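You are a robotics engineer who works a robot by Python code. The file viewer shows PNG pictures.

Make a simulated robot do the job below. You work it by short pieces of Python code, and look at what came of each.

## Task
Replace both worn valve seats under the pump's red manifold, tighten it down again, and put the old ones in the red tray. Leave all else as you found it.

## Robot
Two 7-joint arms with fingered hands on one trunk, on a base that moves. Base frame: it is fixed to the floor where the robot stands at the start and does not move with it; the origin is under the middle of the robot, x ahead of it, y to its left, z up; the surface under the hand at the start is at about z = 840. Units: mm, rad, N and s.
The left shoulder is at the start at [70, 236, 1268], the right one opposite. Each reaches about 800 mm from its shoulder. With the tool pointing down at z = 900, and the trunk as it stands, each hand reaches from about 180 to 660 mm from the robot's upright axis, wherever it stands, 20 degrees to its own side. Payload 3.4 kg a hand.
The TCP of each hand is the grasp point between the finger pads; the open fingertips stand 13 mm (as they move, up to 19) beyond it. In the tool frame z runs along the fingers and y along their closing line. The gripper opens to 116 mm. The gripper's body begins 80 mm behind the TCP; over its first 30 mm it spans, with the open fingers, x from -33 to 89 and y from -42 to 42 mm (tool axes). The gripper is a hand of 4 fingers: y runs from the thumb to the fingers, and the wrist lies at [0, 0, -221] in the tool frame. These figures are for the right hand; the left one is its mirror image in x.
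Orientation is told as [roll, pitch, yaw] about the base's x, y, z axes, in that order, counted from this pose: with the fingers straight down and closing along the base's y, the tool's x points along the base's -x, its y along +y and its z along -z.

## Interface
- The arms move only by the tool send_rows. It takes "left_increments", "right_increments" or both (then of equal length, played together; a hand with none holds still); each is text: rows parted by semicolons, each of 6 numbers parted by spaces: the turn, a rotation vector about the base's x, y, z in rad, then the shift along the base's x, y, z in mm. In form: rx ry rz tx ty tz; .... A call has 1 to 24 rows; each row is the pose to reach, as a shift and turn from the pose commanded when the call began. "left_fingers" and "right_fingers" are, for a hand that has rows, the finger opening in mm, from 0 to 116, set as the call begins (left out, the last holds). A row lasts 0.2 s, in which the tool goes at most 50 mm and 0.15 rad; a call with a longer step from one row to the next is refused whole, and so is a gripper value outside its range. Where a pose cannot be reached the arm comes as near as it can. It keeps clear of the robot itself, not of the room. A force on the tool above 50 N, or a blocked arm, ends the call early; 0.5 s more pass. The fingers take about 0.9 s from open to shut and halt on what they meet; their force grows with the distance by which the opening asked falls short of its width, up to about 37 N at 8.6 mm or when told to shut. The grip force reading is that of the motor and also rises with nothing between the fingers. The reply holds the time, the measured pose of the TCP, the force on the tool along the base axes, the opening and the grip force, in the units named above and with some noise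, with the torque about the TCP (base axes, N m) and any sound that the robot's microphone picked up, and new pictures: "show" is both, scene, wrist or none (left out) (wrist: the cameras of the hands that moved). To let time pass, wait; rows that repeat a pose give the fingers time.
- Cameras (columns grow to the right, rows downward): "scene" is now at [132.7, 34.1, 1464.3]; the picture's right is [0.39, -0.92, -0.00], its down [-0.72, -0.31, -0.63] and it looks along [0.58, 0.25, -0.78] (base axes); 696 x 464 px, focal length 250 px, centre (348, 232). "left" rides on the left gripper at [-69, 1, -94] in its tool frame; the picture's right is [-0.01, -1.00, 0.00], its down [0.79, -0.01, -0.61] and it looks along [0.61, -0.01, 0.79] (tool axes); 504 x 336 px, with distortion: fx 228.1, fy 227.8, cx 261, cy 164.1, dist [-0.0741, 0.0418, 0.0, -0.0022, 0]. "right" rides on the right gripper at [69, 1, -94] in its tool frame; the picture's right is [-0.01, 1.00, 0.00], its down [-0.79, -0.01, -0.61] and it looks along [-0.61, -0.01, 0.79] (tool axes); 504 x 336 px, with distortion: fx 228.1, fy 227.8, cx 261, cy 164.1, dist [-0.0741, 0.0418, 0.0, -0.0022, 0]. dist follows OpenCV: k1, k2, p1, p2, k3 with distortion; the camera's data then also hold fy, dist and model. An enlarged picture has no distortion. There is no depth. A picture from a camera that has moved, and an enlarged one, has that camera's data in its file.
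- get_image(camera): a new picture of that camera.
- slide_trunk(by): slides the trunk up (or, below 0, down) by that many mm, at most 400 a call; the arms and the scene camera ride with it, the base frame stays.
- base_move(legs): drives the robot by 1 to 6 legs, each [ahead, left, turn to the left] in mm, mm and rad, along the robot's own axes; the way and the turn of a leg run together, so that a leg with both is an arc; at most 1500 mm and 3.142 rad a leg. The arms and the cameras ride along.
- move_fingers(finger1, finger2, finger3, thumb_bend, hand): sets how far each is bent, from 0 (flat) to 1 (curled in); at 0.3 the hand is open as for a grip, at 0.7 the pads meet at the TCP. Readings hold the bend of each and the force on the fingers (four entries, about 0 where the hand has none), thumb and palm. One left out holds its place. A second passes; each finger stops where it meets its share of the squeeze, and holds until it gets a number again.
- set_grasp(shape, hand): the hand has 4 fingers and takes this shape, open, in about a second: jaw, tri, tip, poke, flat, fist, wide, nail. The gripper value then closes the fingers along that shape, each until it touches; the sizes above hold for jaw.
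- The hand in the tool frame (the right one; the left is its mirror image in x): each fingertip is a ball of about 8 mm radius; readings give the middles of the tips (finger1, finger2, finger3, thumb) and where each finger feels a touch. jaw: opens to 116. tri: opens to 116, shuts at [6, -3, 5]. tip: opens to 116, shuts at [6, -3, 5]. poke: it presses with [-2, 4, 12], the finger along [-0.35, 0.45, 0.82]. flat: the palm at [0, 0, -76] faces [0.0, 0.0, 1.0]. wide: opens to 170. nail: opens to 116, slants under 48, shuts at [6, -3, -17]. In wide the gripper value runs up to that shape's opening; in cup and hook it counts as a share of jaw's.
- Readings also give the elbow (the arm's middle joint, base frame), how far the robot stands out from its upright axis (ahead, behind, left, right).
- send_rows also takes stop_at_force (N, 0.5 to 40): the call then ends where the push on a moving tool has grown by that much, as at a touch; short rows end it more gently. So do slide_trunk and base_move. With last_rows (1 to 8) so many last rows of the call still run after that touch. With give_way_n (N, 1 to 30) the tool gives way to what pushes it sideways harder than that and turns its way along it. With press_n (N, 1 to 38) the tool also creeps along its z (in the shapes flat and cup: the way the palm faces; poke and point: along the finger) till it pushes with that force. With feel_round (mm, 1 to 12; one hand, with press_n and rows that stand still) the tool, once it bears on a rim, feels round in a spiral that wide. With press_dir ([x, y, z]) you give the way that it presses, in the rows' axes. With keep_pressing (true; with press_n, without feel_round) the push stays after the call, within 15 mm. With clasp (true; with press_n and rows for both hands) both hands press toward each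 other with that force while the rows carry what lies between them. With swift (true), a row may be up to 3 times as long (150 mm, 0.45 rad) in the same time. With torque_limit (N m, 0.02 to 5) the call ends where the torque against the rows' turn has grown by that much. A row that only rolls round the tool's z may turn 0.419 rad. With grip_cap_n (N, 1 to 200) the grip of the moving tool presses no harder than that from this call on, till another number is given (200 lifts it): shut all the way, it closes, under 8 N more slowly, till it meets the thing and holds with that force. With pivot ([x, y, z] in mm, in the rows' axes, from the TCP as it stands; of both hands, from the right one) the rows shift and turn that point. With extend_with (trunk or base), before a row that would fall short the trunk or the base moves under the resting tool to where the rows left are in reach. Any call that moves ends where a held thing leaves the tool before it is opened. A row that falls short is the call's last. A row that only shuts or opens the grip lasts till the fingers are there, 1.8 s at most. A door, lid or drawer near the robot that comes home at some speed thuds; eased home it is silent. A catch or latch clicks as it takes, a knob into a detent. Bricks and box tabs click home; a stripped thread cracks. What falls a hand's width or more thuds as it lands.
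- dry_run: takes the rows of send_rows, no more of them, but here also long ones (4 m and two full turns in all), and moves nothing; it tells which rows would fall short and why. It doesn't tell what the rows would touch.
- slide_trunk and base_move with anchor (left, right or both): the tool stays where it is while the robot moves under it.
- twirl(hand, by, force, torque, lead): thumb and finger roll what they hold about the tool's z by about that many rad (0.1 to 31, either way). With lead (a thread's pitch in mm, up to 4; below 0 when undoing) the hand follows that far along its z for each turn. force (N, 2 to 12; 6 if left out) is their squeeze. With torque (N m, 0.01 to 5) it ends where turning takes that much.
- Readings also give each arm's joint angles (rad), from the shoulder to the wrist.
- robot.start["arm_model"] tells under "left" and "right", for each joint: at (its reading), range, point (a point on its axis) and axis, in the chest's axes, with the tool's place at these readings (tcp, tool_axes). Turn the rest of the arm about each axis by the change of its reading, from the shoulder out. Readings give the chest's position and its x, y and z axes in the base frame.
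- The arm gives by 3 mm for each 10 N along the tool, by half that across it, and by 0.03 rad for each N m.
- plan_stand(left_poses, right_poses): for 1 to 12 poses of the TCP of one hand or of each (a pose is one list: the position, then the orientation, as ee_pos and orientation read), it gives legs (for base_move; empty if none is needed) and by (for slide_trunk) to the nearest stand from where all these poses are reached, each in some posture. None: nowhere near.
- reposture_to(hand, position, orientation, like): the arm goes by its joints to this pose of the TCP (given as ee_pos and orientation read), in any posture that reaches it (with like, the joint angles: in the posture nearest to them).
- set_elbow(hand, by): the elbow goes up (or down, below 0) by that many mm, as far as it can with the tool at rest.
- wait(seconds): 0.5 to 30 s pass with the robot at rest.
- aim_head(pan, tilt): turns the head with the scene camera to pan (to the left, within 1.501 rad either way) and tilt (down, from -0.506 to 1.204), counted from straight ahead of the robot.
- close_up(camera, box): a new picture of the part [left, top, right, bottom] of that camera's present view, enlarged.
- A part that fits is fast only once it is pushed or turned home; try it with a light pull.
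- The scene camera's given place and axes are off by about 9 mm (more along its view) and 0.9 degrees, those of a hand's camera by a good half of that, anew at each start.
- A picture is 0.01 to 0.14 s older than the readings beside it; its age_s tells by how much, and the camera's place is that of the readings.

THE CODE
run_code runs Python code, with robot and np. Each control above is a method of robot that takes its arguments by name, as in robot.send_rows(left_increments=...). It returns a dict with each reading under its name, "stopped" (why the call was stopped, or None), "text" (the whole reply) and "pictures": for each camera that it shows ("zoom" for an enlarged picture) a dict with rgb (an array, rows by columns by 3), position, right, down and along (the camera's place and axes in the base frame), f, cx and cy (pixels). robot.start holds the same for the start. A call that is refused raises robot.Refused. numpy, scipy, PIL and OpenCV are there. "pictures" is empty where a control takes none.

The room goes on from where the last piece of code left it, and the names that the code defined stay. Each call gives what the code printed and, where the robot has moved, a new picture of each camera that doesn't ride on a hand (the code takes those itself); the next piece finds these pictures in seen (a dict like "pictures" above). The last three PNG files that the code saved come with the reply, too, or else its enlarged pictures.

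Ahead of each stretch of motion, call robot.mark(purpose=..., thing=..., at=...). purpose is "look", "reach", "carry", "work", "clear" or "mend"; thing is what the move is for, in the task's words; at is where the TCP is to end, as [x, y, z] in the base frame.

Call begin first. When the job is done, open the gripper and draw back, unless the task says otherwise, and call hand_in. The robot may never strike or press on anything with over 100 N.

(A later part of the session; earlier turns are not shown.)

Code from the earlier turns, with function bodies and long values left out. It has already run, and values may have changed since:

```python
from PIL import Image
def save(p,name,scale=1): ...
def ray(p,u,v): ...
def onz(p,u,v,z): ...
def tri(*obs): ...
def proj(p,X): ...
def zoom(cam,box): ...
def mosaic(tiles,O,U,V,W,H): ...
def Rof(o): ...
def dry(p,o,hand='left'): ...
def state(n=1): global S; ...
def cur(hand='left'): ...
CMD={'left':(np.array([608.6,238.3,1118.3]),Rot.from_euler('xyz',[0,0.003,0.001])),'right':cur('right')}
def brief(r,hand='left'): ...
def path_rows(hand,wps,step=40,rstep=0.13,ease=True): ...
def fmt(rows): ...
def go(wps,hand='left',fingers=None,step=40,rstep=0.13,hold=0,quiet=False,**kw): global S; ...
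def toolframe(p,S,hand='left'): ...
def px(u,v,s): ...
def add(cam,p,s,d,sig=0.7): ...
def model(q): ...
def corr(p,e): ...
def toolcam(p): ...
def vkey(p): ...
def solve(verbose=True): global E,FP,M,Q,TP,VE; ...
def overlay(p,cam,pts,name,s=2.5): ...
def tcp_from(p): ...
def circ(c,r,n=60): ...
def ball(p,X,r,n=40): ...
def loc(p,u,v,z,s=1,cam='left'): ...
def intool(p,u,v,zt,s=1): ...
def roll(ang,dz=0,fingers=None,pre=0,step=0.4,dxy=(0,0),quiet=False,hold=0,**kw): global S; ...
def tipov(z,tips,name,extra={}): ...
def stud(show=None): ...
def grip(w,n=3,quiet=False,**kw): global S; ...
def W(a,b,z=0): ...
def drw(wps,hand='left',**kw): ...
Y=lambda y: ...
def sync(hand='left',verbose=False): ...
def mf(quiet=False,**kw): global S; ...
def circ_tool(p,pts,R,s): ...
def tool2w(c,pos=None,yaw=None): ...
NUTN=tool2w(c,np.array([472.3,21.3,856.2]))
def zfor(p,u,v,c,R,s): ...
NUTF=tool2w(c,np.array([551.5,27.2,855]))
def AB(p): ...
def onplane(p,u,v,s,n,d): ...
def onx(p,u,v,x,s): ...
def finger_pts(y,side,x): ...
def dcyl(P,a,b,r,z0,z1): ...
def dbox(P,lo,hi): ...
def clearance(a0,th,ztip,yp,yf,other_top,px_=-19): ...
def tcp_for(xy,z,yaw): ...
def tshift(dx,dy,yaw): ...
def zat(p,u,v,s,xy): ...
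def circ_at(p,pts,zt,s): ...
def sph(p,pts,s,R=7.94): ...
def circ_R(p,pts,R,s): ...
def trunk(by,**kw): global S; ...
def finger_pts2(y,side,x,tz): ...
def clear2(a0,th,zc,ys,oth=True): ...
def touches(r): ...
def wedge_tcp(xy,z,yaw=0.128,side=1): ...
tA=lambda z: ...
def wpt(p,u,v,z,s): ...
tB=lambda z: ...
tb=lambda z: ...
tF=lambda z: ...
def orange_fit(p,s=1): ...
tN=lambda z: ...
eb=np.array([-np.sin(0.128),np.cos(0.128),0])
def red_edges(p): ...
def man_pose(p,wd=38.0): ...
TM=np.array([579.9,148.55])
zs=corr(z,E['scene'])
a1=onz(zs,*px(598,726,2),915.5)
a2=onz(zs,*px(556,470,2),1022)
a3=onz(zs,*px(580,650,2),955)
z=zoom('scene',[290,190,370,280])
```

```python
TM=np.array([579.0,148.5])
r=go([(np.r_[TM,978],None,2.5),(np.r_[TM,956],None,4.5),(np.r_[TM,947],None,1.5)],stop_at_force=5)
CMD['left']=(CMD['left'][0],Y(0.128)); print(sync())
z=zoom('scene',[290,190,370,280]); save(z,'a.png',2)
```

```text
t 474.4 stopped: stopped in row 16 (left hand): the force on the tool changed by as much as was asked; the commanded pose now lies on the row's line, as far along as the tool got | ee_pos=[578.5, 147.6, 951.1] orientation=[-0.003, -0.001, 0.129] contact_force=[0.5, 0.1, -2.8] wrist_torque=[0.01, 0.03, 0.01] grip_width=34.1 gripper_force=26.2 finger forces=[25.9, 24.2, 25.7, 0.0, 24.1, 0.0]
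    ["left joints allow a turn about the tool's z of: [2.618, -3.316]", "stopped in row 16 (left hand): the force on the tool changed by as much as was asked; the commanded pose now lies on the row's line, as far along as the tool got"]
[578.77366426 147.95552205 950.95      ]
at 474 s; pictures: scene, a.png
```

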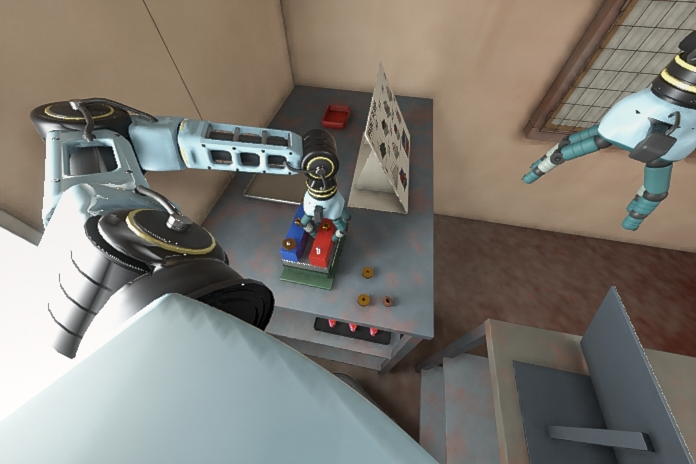

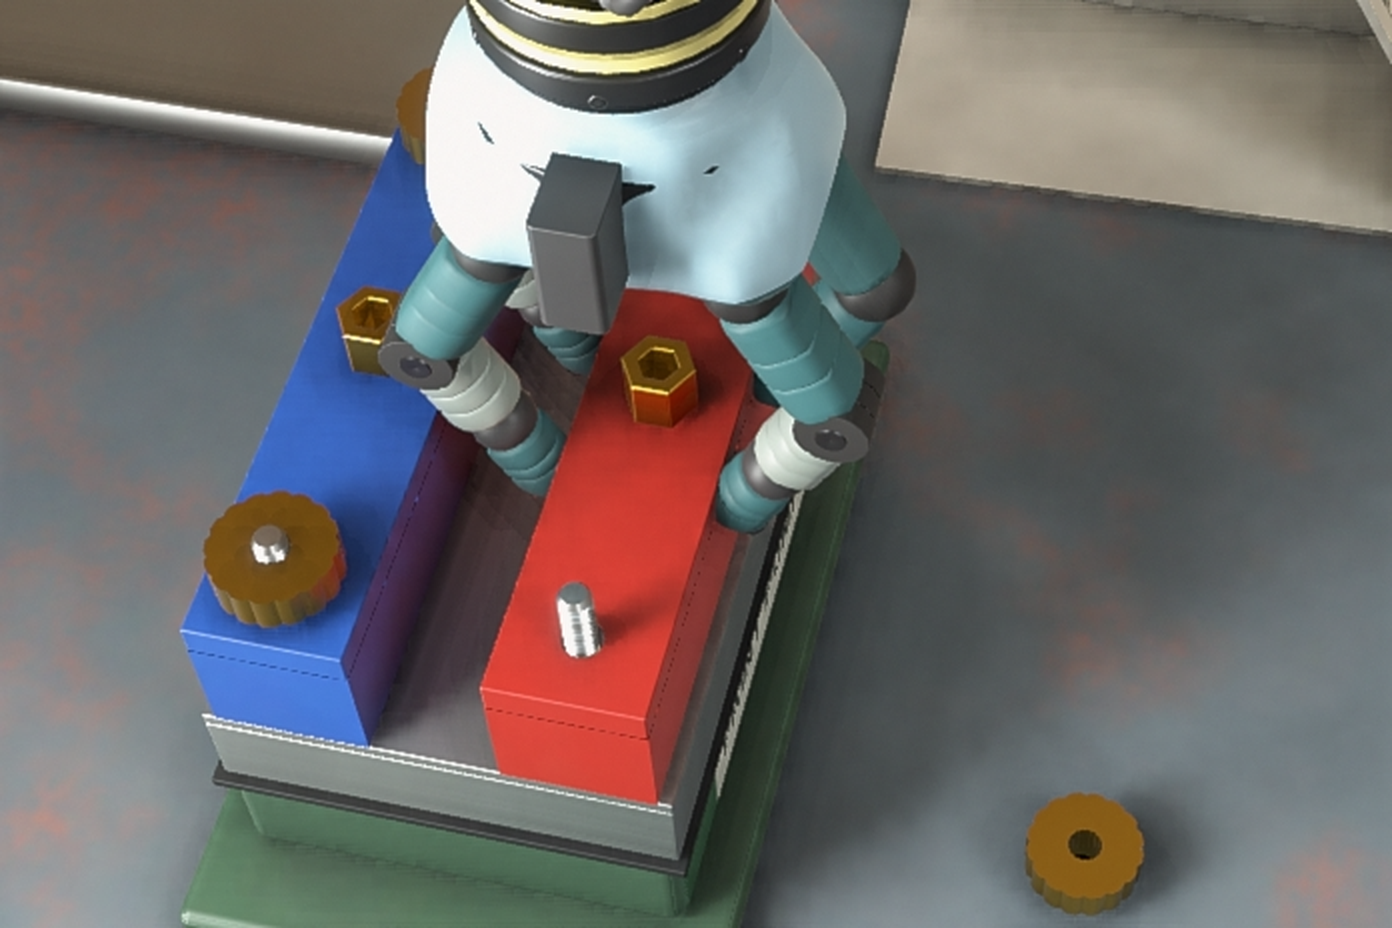

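```python
robot.mark(purpose='clear',thing='red manifold',at=(CMD['left'][0]+[0,0,50]).tolist())
r=grip(47,n=2)
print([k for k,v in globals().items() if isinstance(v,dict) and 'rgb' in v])
import os; print(sorted(os.listdir('.')))
print(NUTN,NUTF)
```

```text
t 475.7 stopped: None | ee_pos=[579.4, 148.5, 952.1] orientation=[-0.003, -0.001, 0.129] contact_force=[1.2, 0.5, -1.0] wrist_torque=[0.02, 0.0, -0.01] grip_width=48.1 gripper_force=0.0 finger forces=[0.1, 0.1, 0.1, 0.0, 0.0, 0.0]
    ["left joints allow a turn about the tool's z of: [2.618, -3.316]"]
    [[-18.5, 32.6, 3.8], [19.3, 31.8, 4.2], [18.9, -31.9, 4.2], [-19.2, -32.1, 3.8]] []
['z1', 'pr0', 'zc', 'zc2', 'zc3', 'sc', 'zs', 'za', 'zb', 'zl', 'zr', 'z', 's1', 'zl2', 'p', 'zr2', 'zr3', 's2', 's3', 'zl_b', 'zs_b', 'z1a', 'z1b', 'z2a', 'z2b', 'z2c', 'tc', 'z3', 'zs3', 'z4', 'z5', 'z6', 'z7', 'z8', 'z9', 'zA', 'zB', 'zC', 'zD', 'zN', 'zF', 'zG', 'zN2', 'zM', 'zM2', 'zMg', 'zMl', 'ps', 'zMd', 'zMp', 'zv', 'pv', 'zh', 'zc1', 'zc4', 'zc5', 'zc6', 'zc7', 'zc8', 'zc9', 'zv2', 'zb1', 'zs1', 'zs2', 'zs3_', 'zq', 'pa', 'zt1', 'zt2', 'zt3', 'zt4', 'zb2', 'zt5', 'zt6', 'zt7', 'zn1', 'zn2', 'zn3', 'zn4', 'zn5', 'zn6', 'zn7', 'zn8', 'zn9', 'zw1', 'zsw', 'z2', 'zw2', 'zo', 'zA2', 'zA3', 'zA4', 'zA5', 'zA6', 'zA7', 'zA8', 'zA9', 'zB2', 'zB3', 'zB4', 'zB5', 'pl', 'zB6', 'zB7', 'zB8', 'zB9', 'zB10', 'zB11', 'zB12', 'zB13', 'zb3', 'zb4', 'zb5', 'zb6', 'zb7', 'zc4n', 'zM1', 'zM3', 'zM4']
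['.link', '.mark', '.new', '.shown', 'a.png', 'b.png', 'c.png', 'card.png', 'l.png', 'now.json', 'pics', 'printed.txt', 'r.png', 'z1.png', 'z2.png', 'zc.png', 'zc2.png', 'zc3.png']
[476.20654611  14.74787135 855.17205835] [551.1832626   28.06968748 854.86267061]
at 476 s; pictures: scene
```

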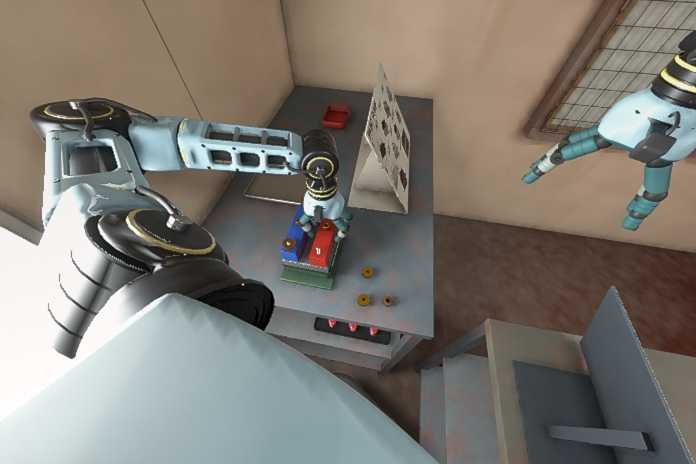

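```python
im=Image.open('card.png'); print(im.size); im.save('a.png')
def sheet(names,w=420):
    ims=[Image.fromarray(globals()[n]['rgb'].astype(np.uint8)) for n in names]; ims=[i.resize((w,int(i.height*w/i.width))) for i in ims]
    h=max(i.height for i in ims); cols=3; rows=(len(ims)+2)//3
    o=Image.new('RGB',(w*cols,h*rows))
    for k,i in enumerate(ims): o.paste(i,((k%3)*w,(k//3)*h))
    return o
sheet(['z5','z6','z7','z8','z9','zC','zD','zN','zF']).save('b.png')
```

```text
(1000, 800)
at 476 s; pictures: a.png, b.png
```

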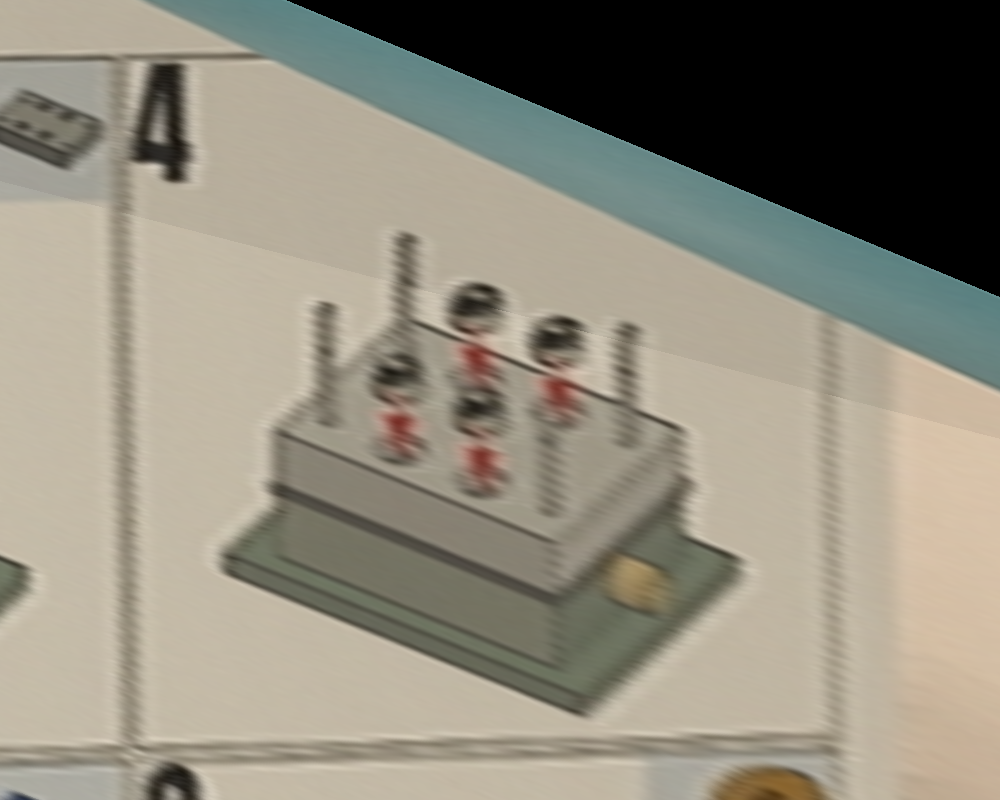

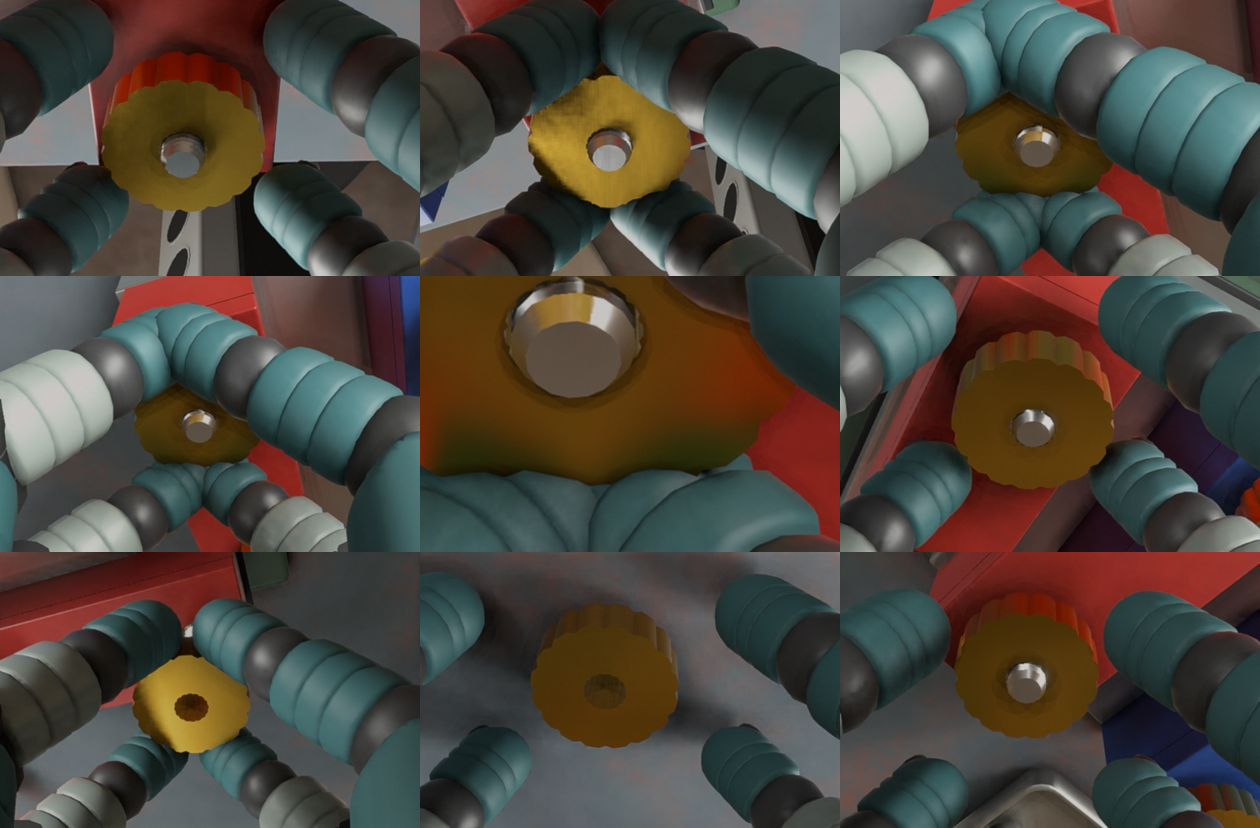

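```python
p0=CMD['left'][0]
r=go([(p0+[0,0,14],None,8),(p0+[0,-3,44],None,18)],quiet=True)
robot.mark(purpose='reach',thing='far thumb nut',at=[NUTF[0],NUTF[1],856])
wps=[(np.r_[NUTF[:2],990]+[10,50,0],Y(0.3),30),(np.r_[NUTF[:2],950]+[0,5,0],Y(0.5),30),(np.r_[NUTF[:2],885],Y(0.6),26)]
print(drw(wps))
r=go(wps,fingers=27,hold=1)
zn=zoom('left',[170,90,350,240]); save(zn,'a.png',2.5)
```

```text
every row is in reach
left fingertips at the last pose, as now bent (base frame): [[549.0, 65.0, 881.0], [517.0, 44.0, 879.0], [554.0, -9.0, 881.0], [585.0, 13.0, 880.0]]
t 479.5 stopped: None | ee_pos=[549.8, 27.7, 884.6] orientation=[-0.005, -0.003, 0.601] contact_force=[-0.5, 1.4, 0.1] wrist_torque=[0.01, 0.01, 0.02] grip_width=25.8 gripper_force=0.0 finger forces=[0.0, 0.0, 0.0, 0.1, 0.0, 0.0]
    ["left joints allow a turn about the tool's z of: [3.491, -3.142]"]
at 479 s; pictures: scene, a.png
```

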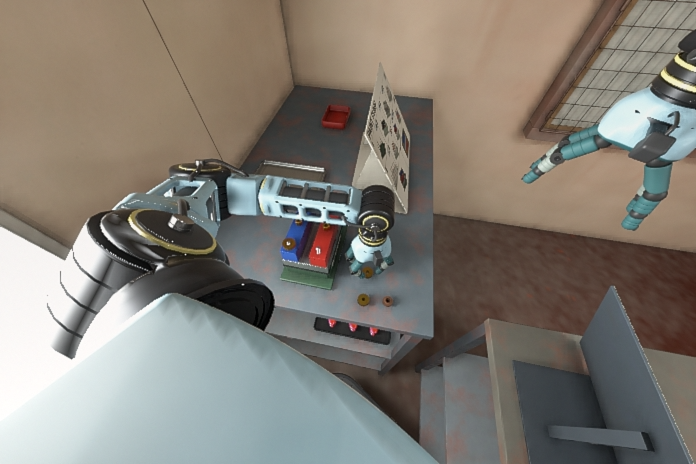

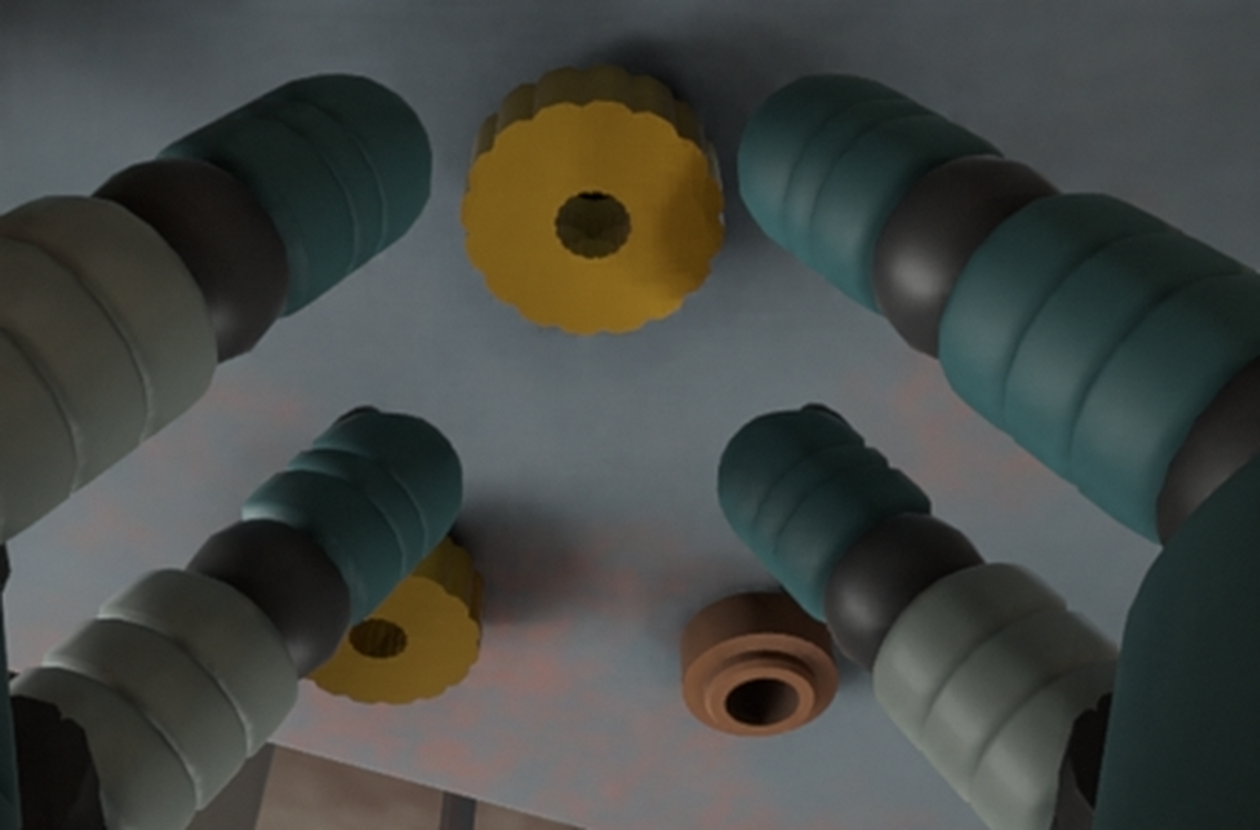

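```python
zt=884.6-855
c=intool(zn,593,225,zt,2.5); print(c,tool2w(c)); nf=tool2w(c)[:2]
print(circ_at(zn,[(461,215),(724,218),(592,101),(590,334),(500,130),(690,140),(495,297),(690,300)],zt,2.5))
t=np.r_[nf,856.0]-Rof([0,0,0.6])@np.array([0.3,0,0])
r=go([(t+[0,0,8],None,10),(t,None,2.5)],hold=1,stop_at_force=2); print(touches(r))
zn2=zoom('left',[170,90,350,240]); save(zn2,'a.png',2.5)
if not r['stopped']:
    r=mf(finger1=0.70,finger2=0.70,finger3=0.70,thumb_bend=0.70)
    robot.mark(purpose='carry',thing='far thumb nut',at=[646.5,157.2,975.5])
    if sorted(r['left_finger forces'])[-4]>1:
        p0=CMD['left'][0]
        r=go([(p0+[0,0,5],None,2.5),(p0+[0,0,22],None,9)]); print(touches(r))
    zn3=zoom('left',[170,90,350,240]); save(zn3,'b.png',2.5)
```

```text
[ 1.04145779  0.4892464  29.6       ] [548.82132415  27.4427545  854.99493262]
(array([1.09543156, 0.54420768]), 15.26639446992275)
t 481.8 stopped: None | ee_pos=[549.0, 28.2, 854.6] orientation=[-0.005, -0.003, 0.601] contact_force=[-0.3, 0.2, -0.7] wrist_torque=[0.01, 0.0, 0.0] grip_width=25.8 gripper_force=0.0 finger forces=[0.0, 0.0, 0.0, 0.1, 0.0, 0.0]
    ["left joints allow a turn about the tool's z of: [3.491, -3.142]"]
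[]
t 483.0 stopped: None | ee_pos=[549.0, 28.1, 854.5] orientation=[-0.005, -0.002, 0.601] contact_force=[-0.7, -0.2, -0.1] wrist_torque=[-0.01, 0.02, -0.03] grip_width=1.5 gripper_force=12.3 finger forces=[5.9, 6.3, 5.9, 0.2, 6.0, 0.0]
    [[-19.2, 8.0, 5.2], [18.5, 7.0, 5.2], [18.9, -8.6, 5.3], [-19.1, -8.1, 5.4]] [0.7, 0.7, 0.69, 0.7] ['left_touch: [[-14.4, 4.8, 5.1], [13.9, 4.2, 5.5], [13.5, -5.4, 4.6], [-13.6, -5.1, 5.8]]']
t 484.4 stopped: None | ee_pos=[548.3, 28.0, 878.7] orientation=[-0.005, -0.003, 0.601] contact_force=[0.3, -0.2, 0.0] wrist_torque=[0.01, 0.0, -0.03] grip_width=3.8 gripper_force=5.2 finger forces=[2.6, 2.7, 2.7, 0.0, 2.6, 0.0]
    ["left joints allow a turn about the tool's z of: [3.491, -3.142]"]
['left_touch: [[-14.2, 5.9, 5.0], [13.5, 5.8, 4.4], [13.8, -6.4, 4.8], [-13.5, -4.5, 5.1]]']
at 484 s; pictures: scene, a.png, b.png
```

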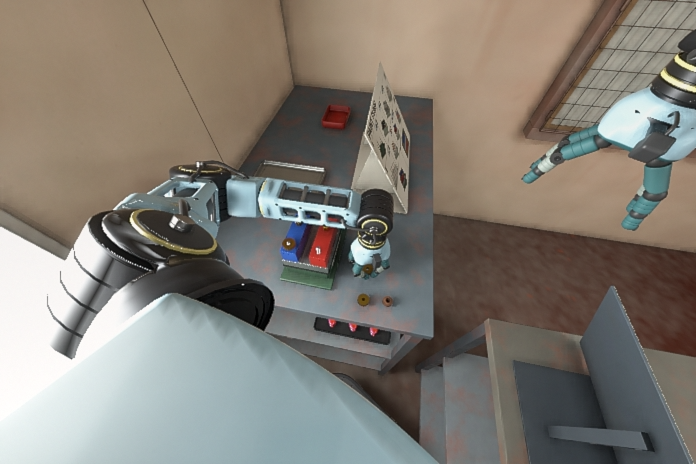

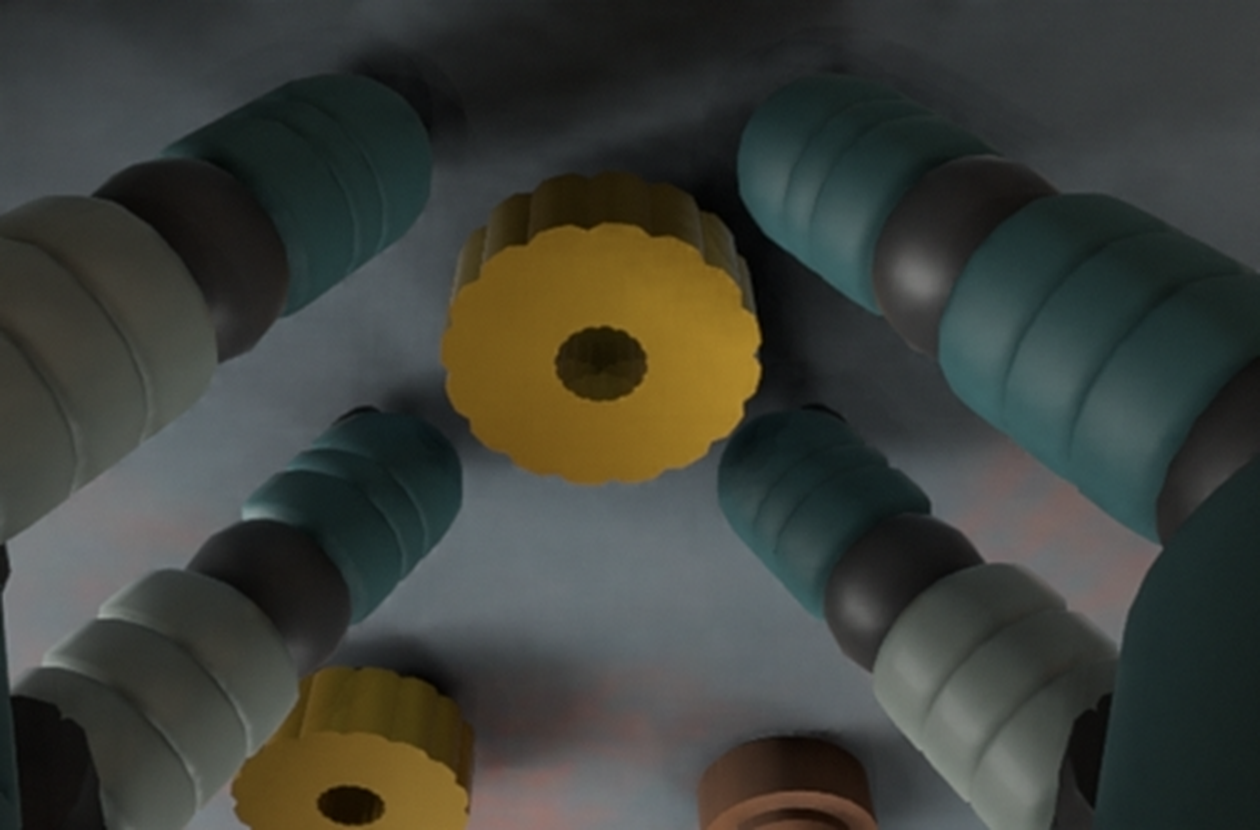

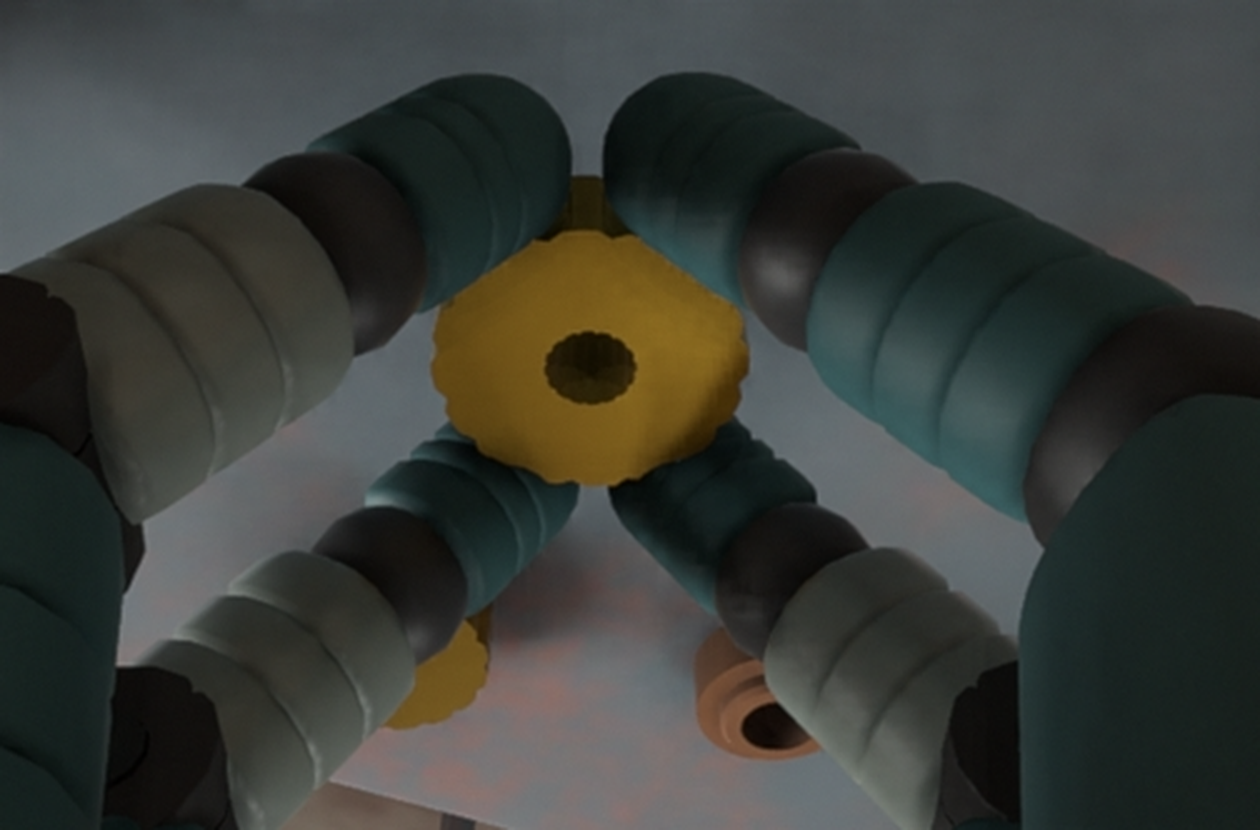

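```python
cn=intool(zn3,590,368,-0.5,2.5); print(cn)
STF=np.array([646.7,157.9]); YS=2.3
tS=lambda z: np.r_[STF,z]-Rof([0,0,YS])@np.array([cn[0],cn[1],0])
p0=CMD['left'][0]
wps=[(p0+[3,0,50],Y(0.7),28),(p0+[22,25,125],Y(1.1),32),(tS(1016)-[22,32,0],Y(1.9),28),(tS(1008),Y(2.2),18),(tS(994),Y(YS),8)]
print(drw(wps))
r=go(wps,rstep=0.148,hold=1); print(touches(r)); print(tS(994))
zn4=zoom('left',[170,90,350,240]); save(zn4,'a.png',2.5)
z=zoom('scene',[305,175,360,225]); save(z,'b.png',1.6)
```

```text
[-0.51265982  0.30868236 -0.5       ]
every row is in reach
left fingertips at the last pose, as now bent (base frame): [[628.0, 166.0, 989.0], [653.0, 138.0, 988.0], [667.0, 150.0, 989.0], [641.0, 178.0, 989.0]]
t 488.4 stopped: None | ee_pos=[647.3, 157.3, 993.5] orientation=[-0.004, -0.006, 2.299] contact_force=[0.1, 0.2, -0.7] wrist_torque=[0.02, 0.03, 0.0] grip_width=2.5 gripper_force=6.4 finger forces=[3.3, 2.7, 3.3, 0.0, 2.7, 0.1]
    ["left joints allow a turn about the tool's z of: [4.538, -1.396]"]
['left_touch: [[-14.0, 6.7, 5.0], [13.9, 5.2, 4.8], [14.3, -4.5, 5.2], [-14.2, -4.8, 4.7]]']
[647.27175899 157.72337456 994.        ]
at 488 s; pictures: scene, a.png, b.png
```

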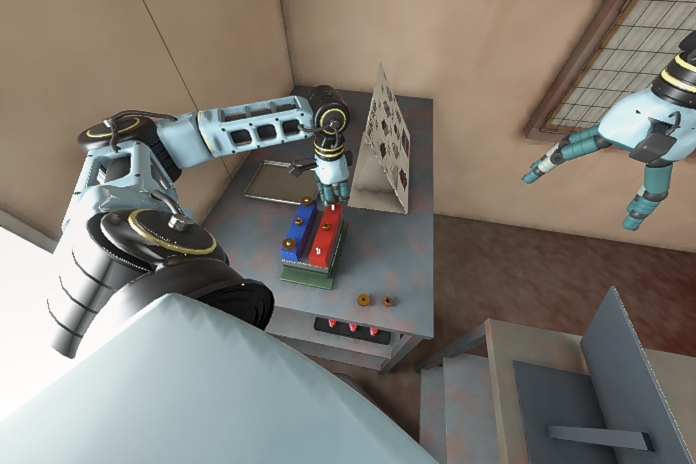

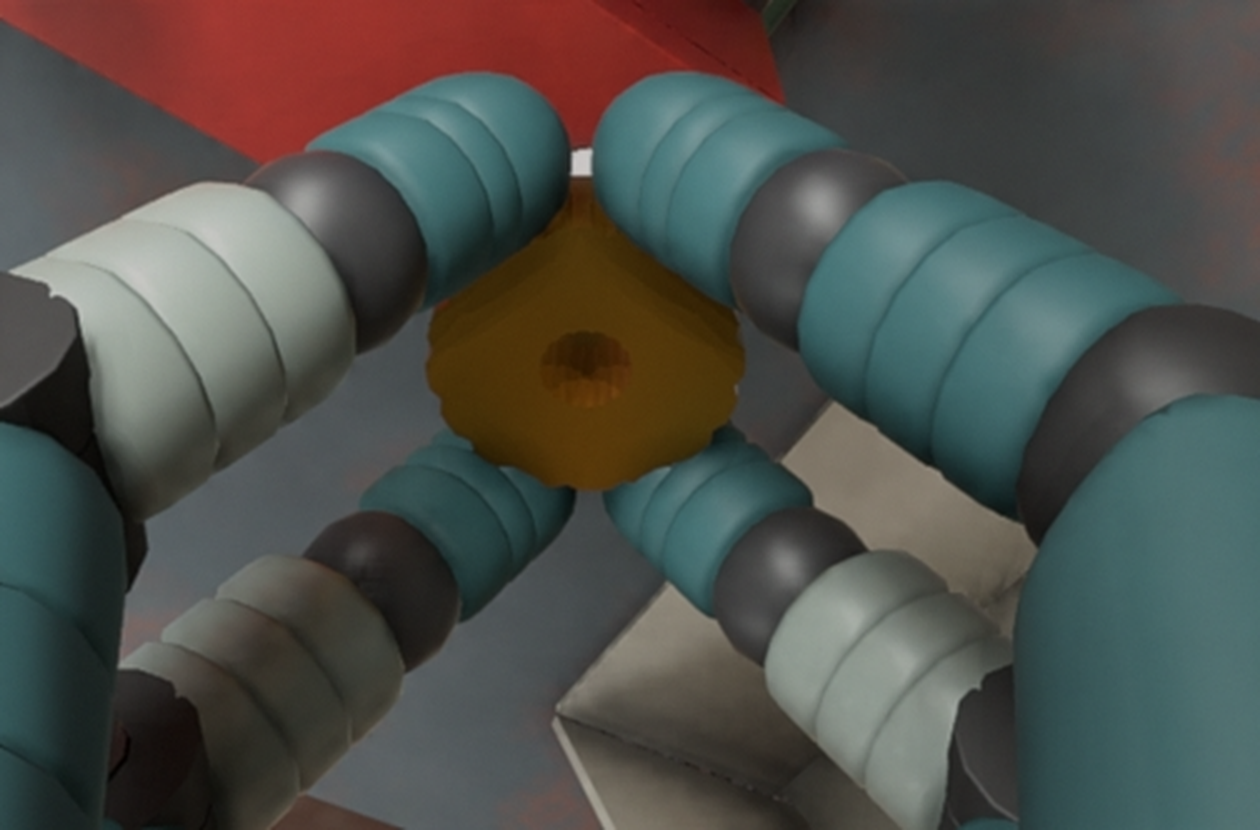

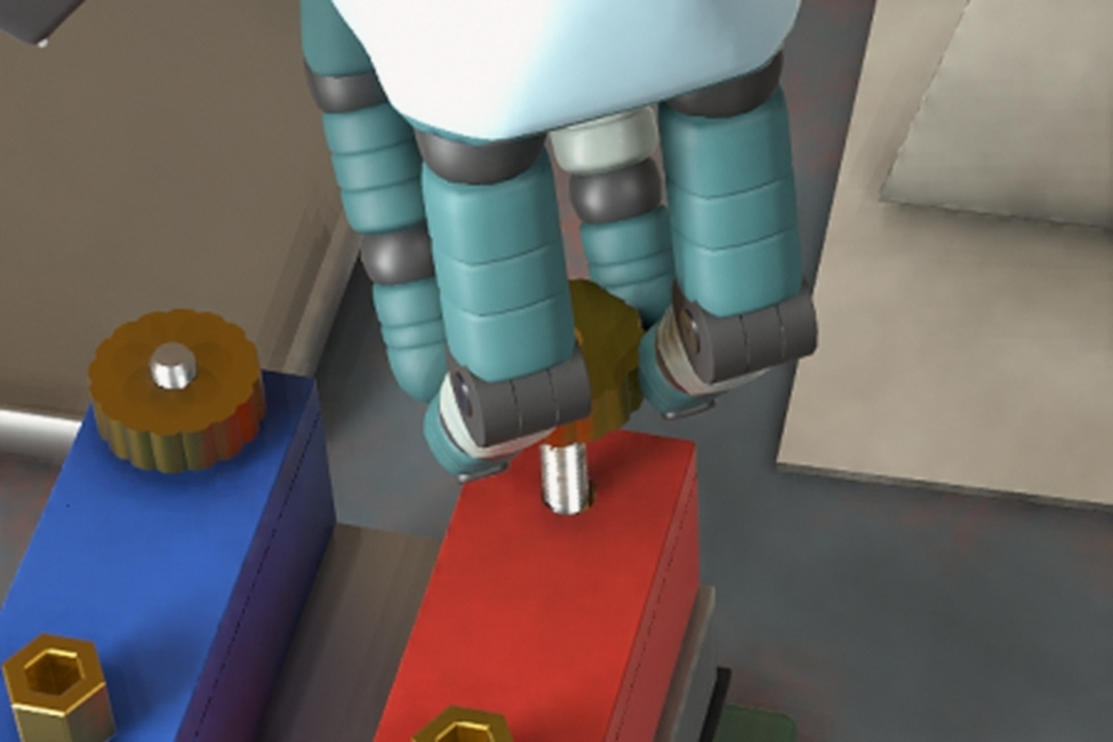

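```python
print(intool(zn4,582,148,35.5,2.5), intool(zn4,586,369,-0.5,2.5))
p0=CMD['left'][0]
r=go([(np.r_[p0[:2],985],None,1.3),(np.r_[p0[:2],972],None,1.3)],stop_at_force=1.5); print(touches(r))
CMD['left']=(CMD['left'][0],Y(YS)); print(sync())
zn5=zoom('left',[170,90,350,240]); save(zn5,'a.png',2.5)
z=zoom('scene',[305,175,360,225]); save(z,'b.png',1.6)
```

```text
[-5.7318444   1.76476878 35.5       ] [-0.39480932  0.69144414 -0.5       ]
t 490.2 stopped: stopped in row 7 (left hand): the force on the tool changed by as much as was asked; the commanded pose now lies on the row's line, as far along as the tool got | ee_pos=[649.1, 157.1, 988.4] orientation=[-0.004, -0.006, 2.297] contact_force=[-0.4, 1.0, -1.2] wrist_torque=[0.0, 0.01, 0.02] grip_width=2.3 gripper_force=6.2 finger forces=[4.4, 2.6, 2.7, 0.0, 2.1, 0.0]
    ["left joints allow a turn about the tool's z of: [4.538, -1.396]", "stopped in row 7 (left hand): the force on the tool changed by as much as was asked; the commanded pose now lies on the row's line, as far along as the tool got"]
['left_touch: [[-13.8, 6.7, 4.5], [13.1, 6.4, 4.0], [14.1, -4.1, 4.5], [-14.3, -2.9, 5.2]]']
[647.21543427 157.80459568 988.5       ]
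at 490 s; pictures: scene, a.png, b.png
```

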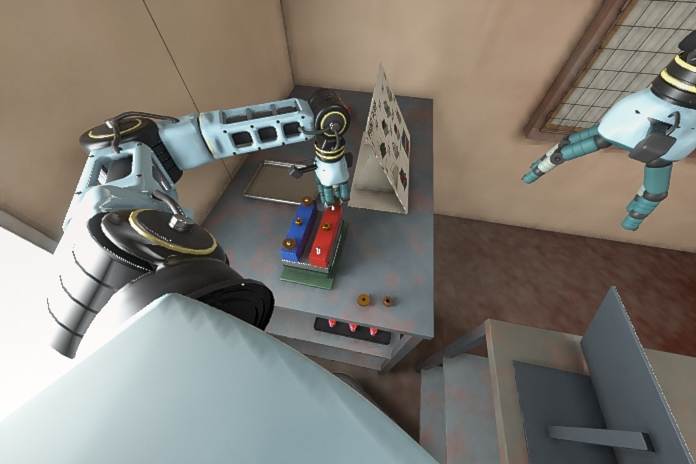

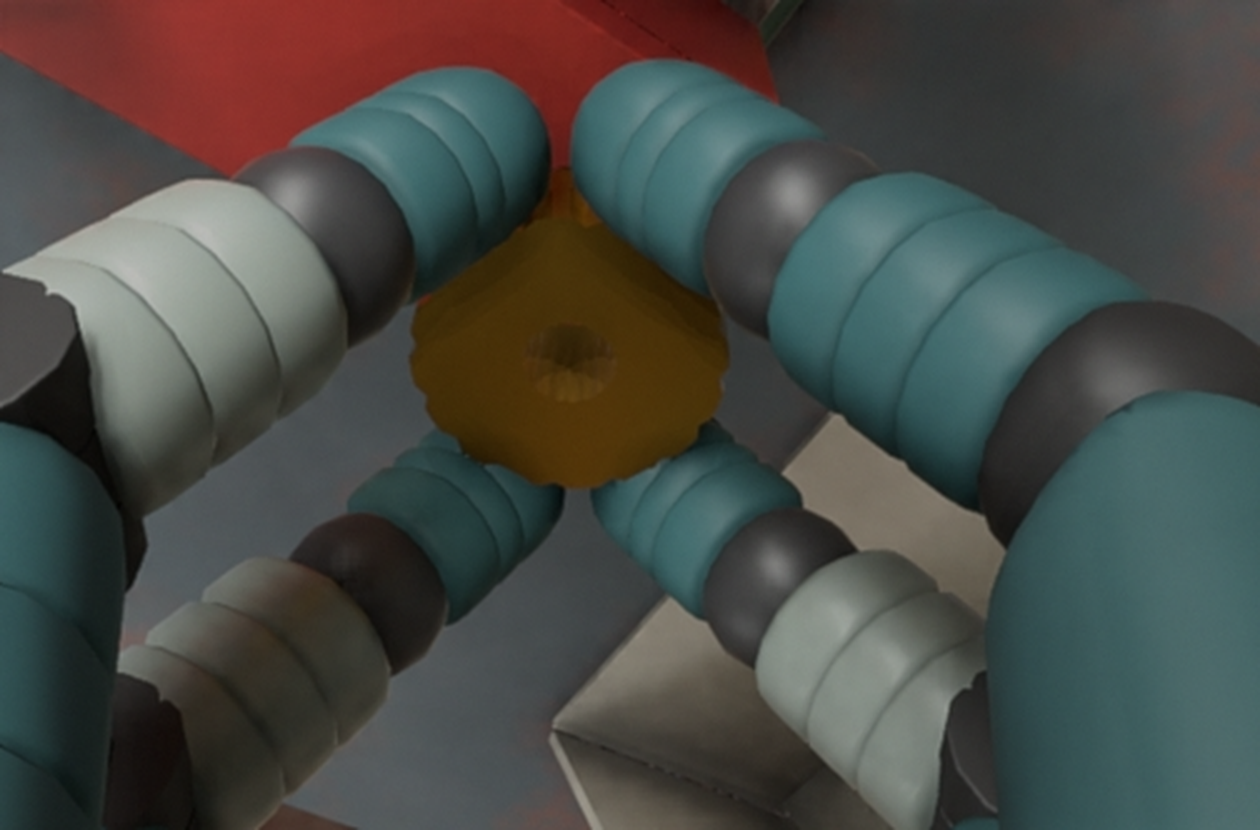

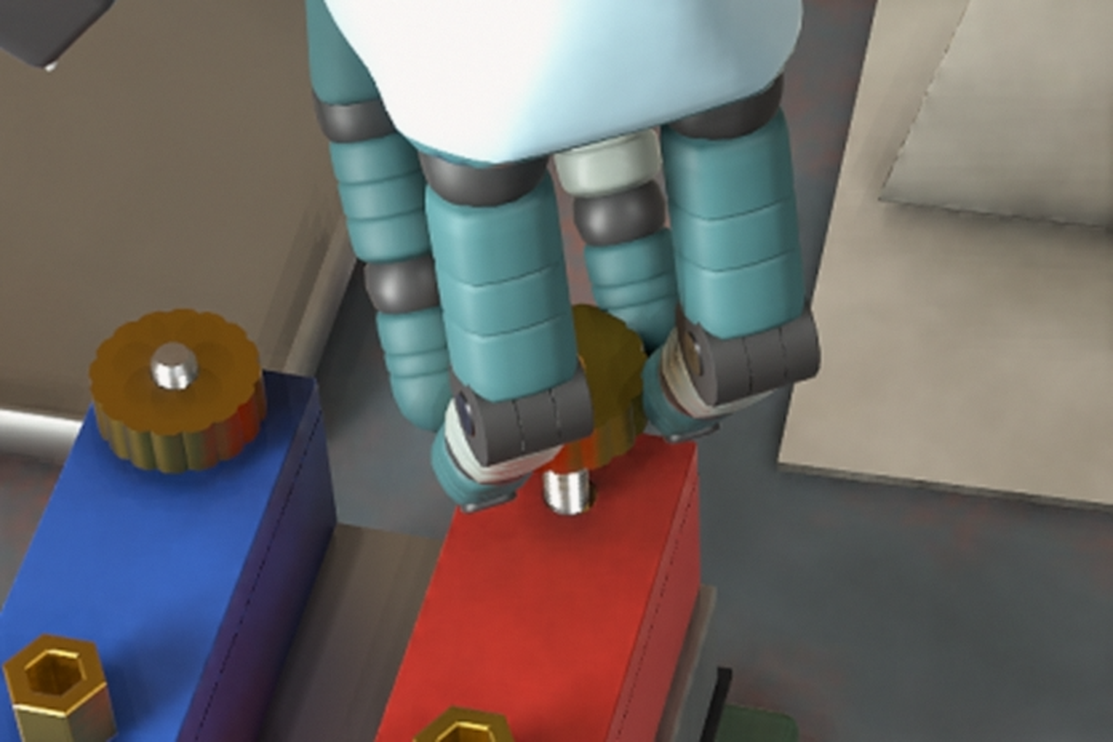

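```python
p0=CMD['left'][0]
q=np.array([646.2,157.0])
r=go([(np.r_[q,987.5],None,1.0),(np.r_[q,972],None,1.3)],stop_at_force=2.5); print(touches(r))
CMD['left']=(CMD['left'][0],Y(YS)); print(sync())
zn5=zoom('left',[170,90,350,240]); save(zn5,'a.png',2.5)
z=zoom('scene',[305,175,360,225]); save(z,'b.png',1.6)
```

```text
t 493.4 stopped: stopped in row 13 (left hand): the force on the tool changed by as much as was asked; the commanded pose now lies on the row's line, as far along as the tool got | ee_pos=[647.9, 156.4, 976.8] orientation=[-0.004, -0.006, 2.297] contact_force=[1.5, -0.4, -1.7] wrist_torque=[0.05, 0.04, -0.06] grip_width=2.5 gripper_force=5.6 finger forces=[2.9, 3.2, 2.2, 0.0, 2.7, 0.0]
    ["left joints allow a turn about the tool's z of: [4.538, -1.396]", "stopped in row 13 (left hand): the force on the tool changed by as much as was asked; the commanded pose now lies on the row's line, as far along as the tool got"]
['left_touch: [[-14.2, 4.9, 5.1], [13.9, 5.3, 5.5], [12.5, -6.2, 4.9], [-13.9, -5.6, 6.3]]']
[646.01086138 156.81952124 975.6625    ]
at 493 s; pictures: scene, a.png, b.png
```

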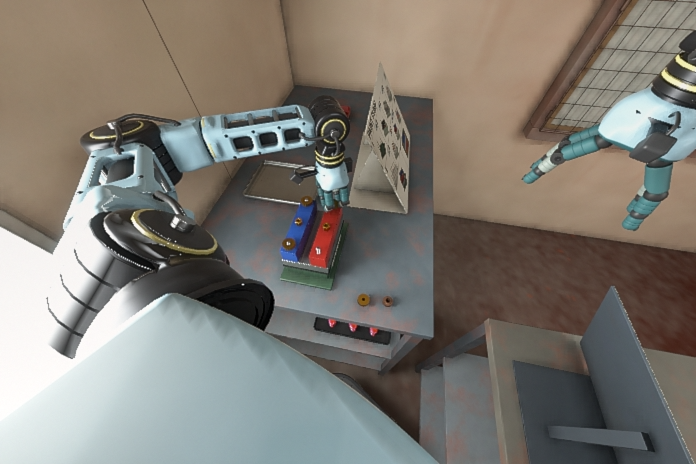

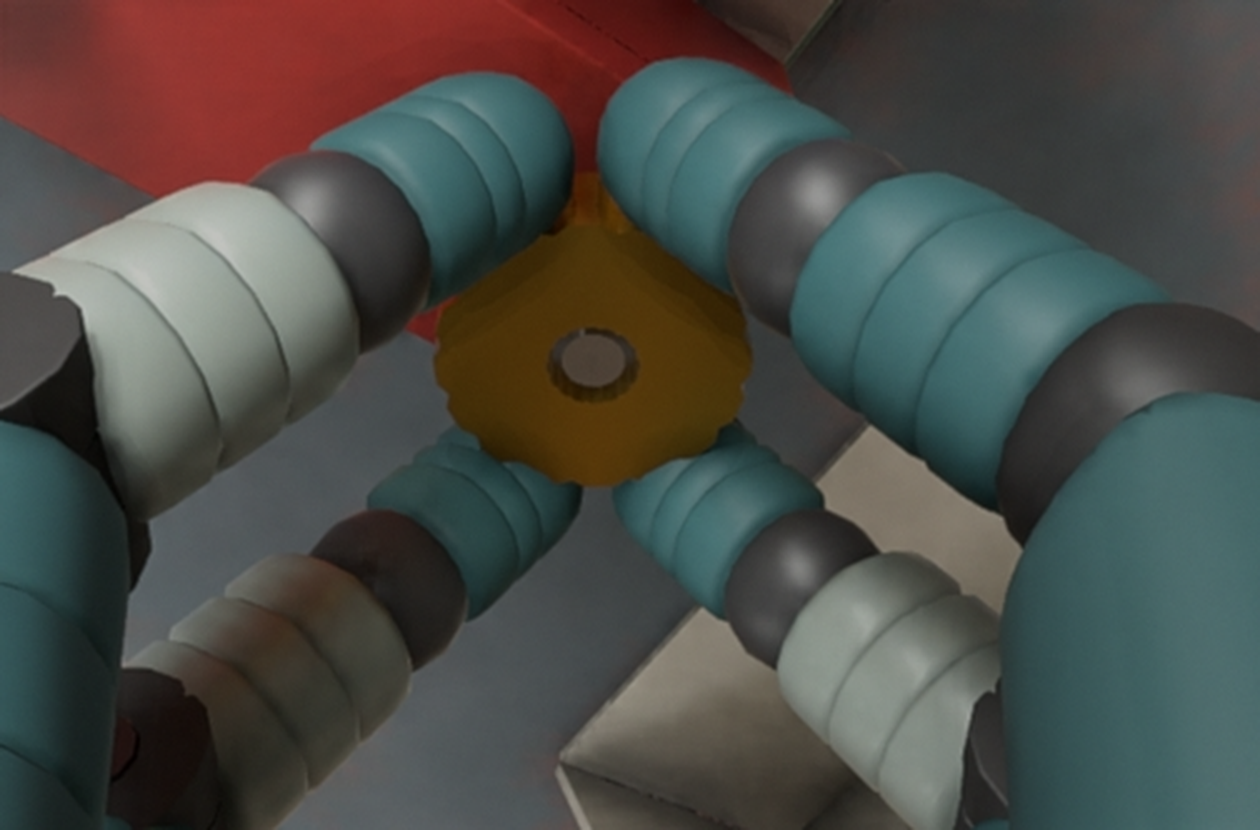

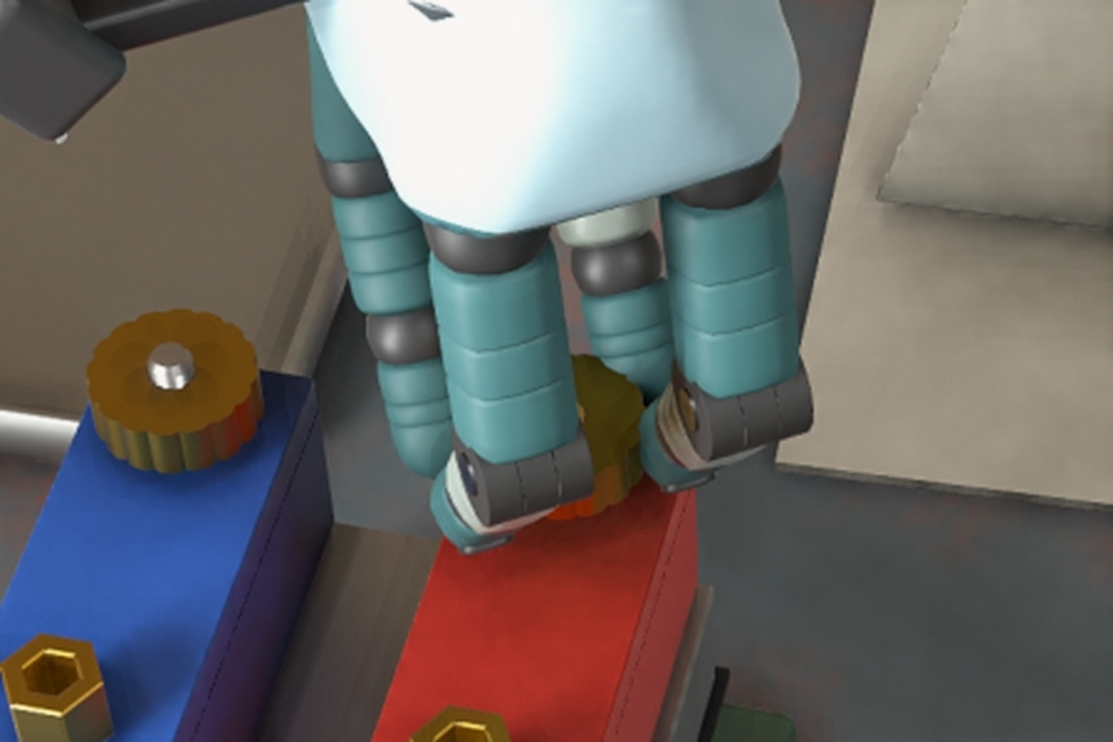

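```python
robot.mark(purpose='work',thing='far thumb nut',at=[646.5,157.2,971])
r=roll(-4.42,dz=-1.5,dxy=(0.5,0.4),torque_limit=0.2); print(touches(r))
zn6=zoom('left',[170,90,350,240]); save(zn6,'a.png',2.5)
print(CMD['left'][0])
```

```text
t 496.4 stopped: None | ee_pos=[647.6, 158.3, 975.4] orientation=[-0.005, -0.007, -2.116] contact_force=[-2.3, -0.4, 3.2] wrist_torque=[0.02, 0.01, -0.01] grip_width=4.5 gripper_force=10.6 finger forces=[6.9, 0.1, 9.7, 0.0, 3.2, 0.0]
    ["left joints allow a turn about the tool's z of: [0.175, -5.76]"]
   j7 [0.663, 1.36, -0.787, 1.927, -1.759, 1.524, -2.791]
['left_touch: [[-12.9, 7.2, 6.1], -, [12.6, -5.8, 6.2], [-12.6, -8.2, 6.3]]']
[646.51086138 157.21952124 974.1625    ]
at 496 s; pictures: scene, a.png
```

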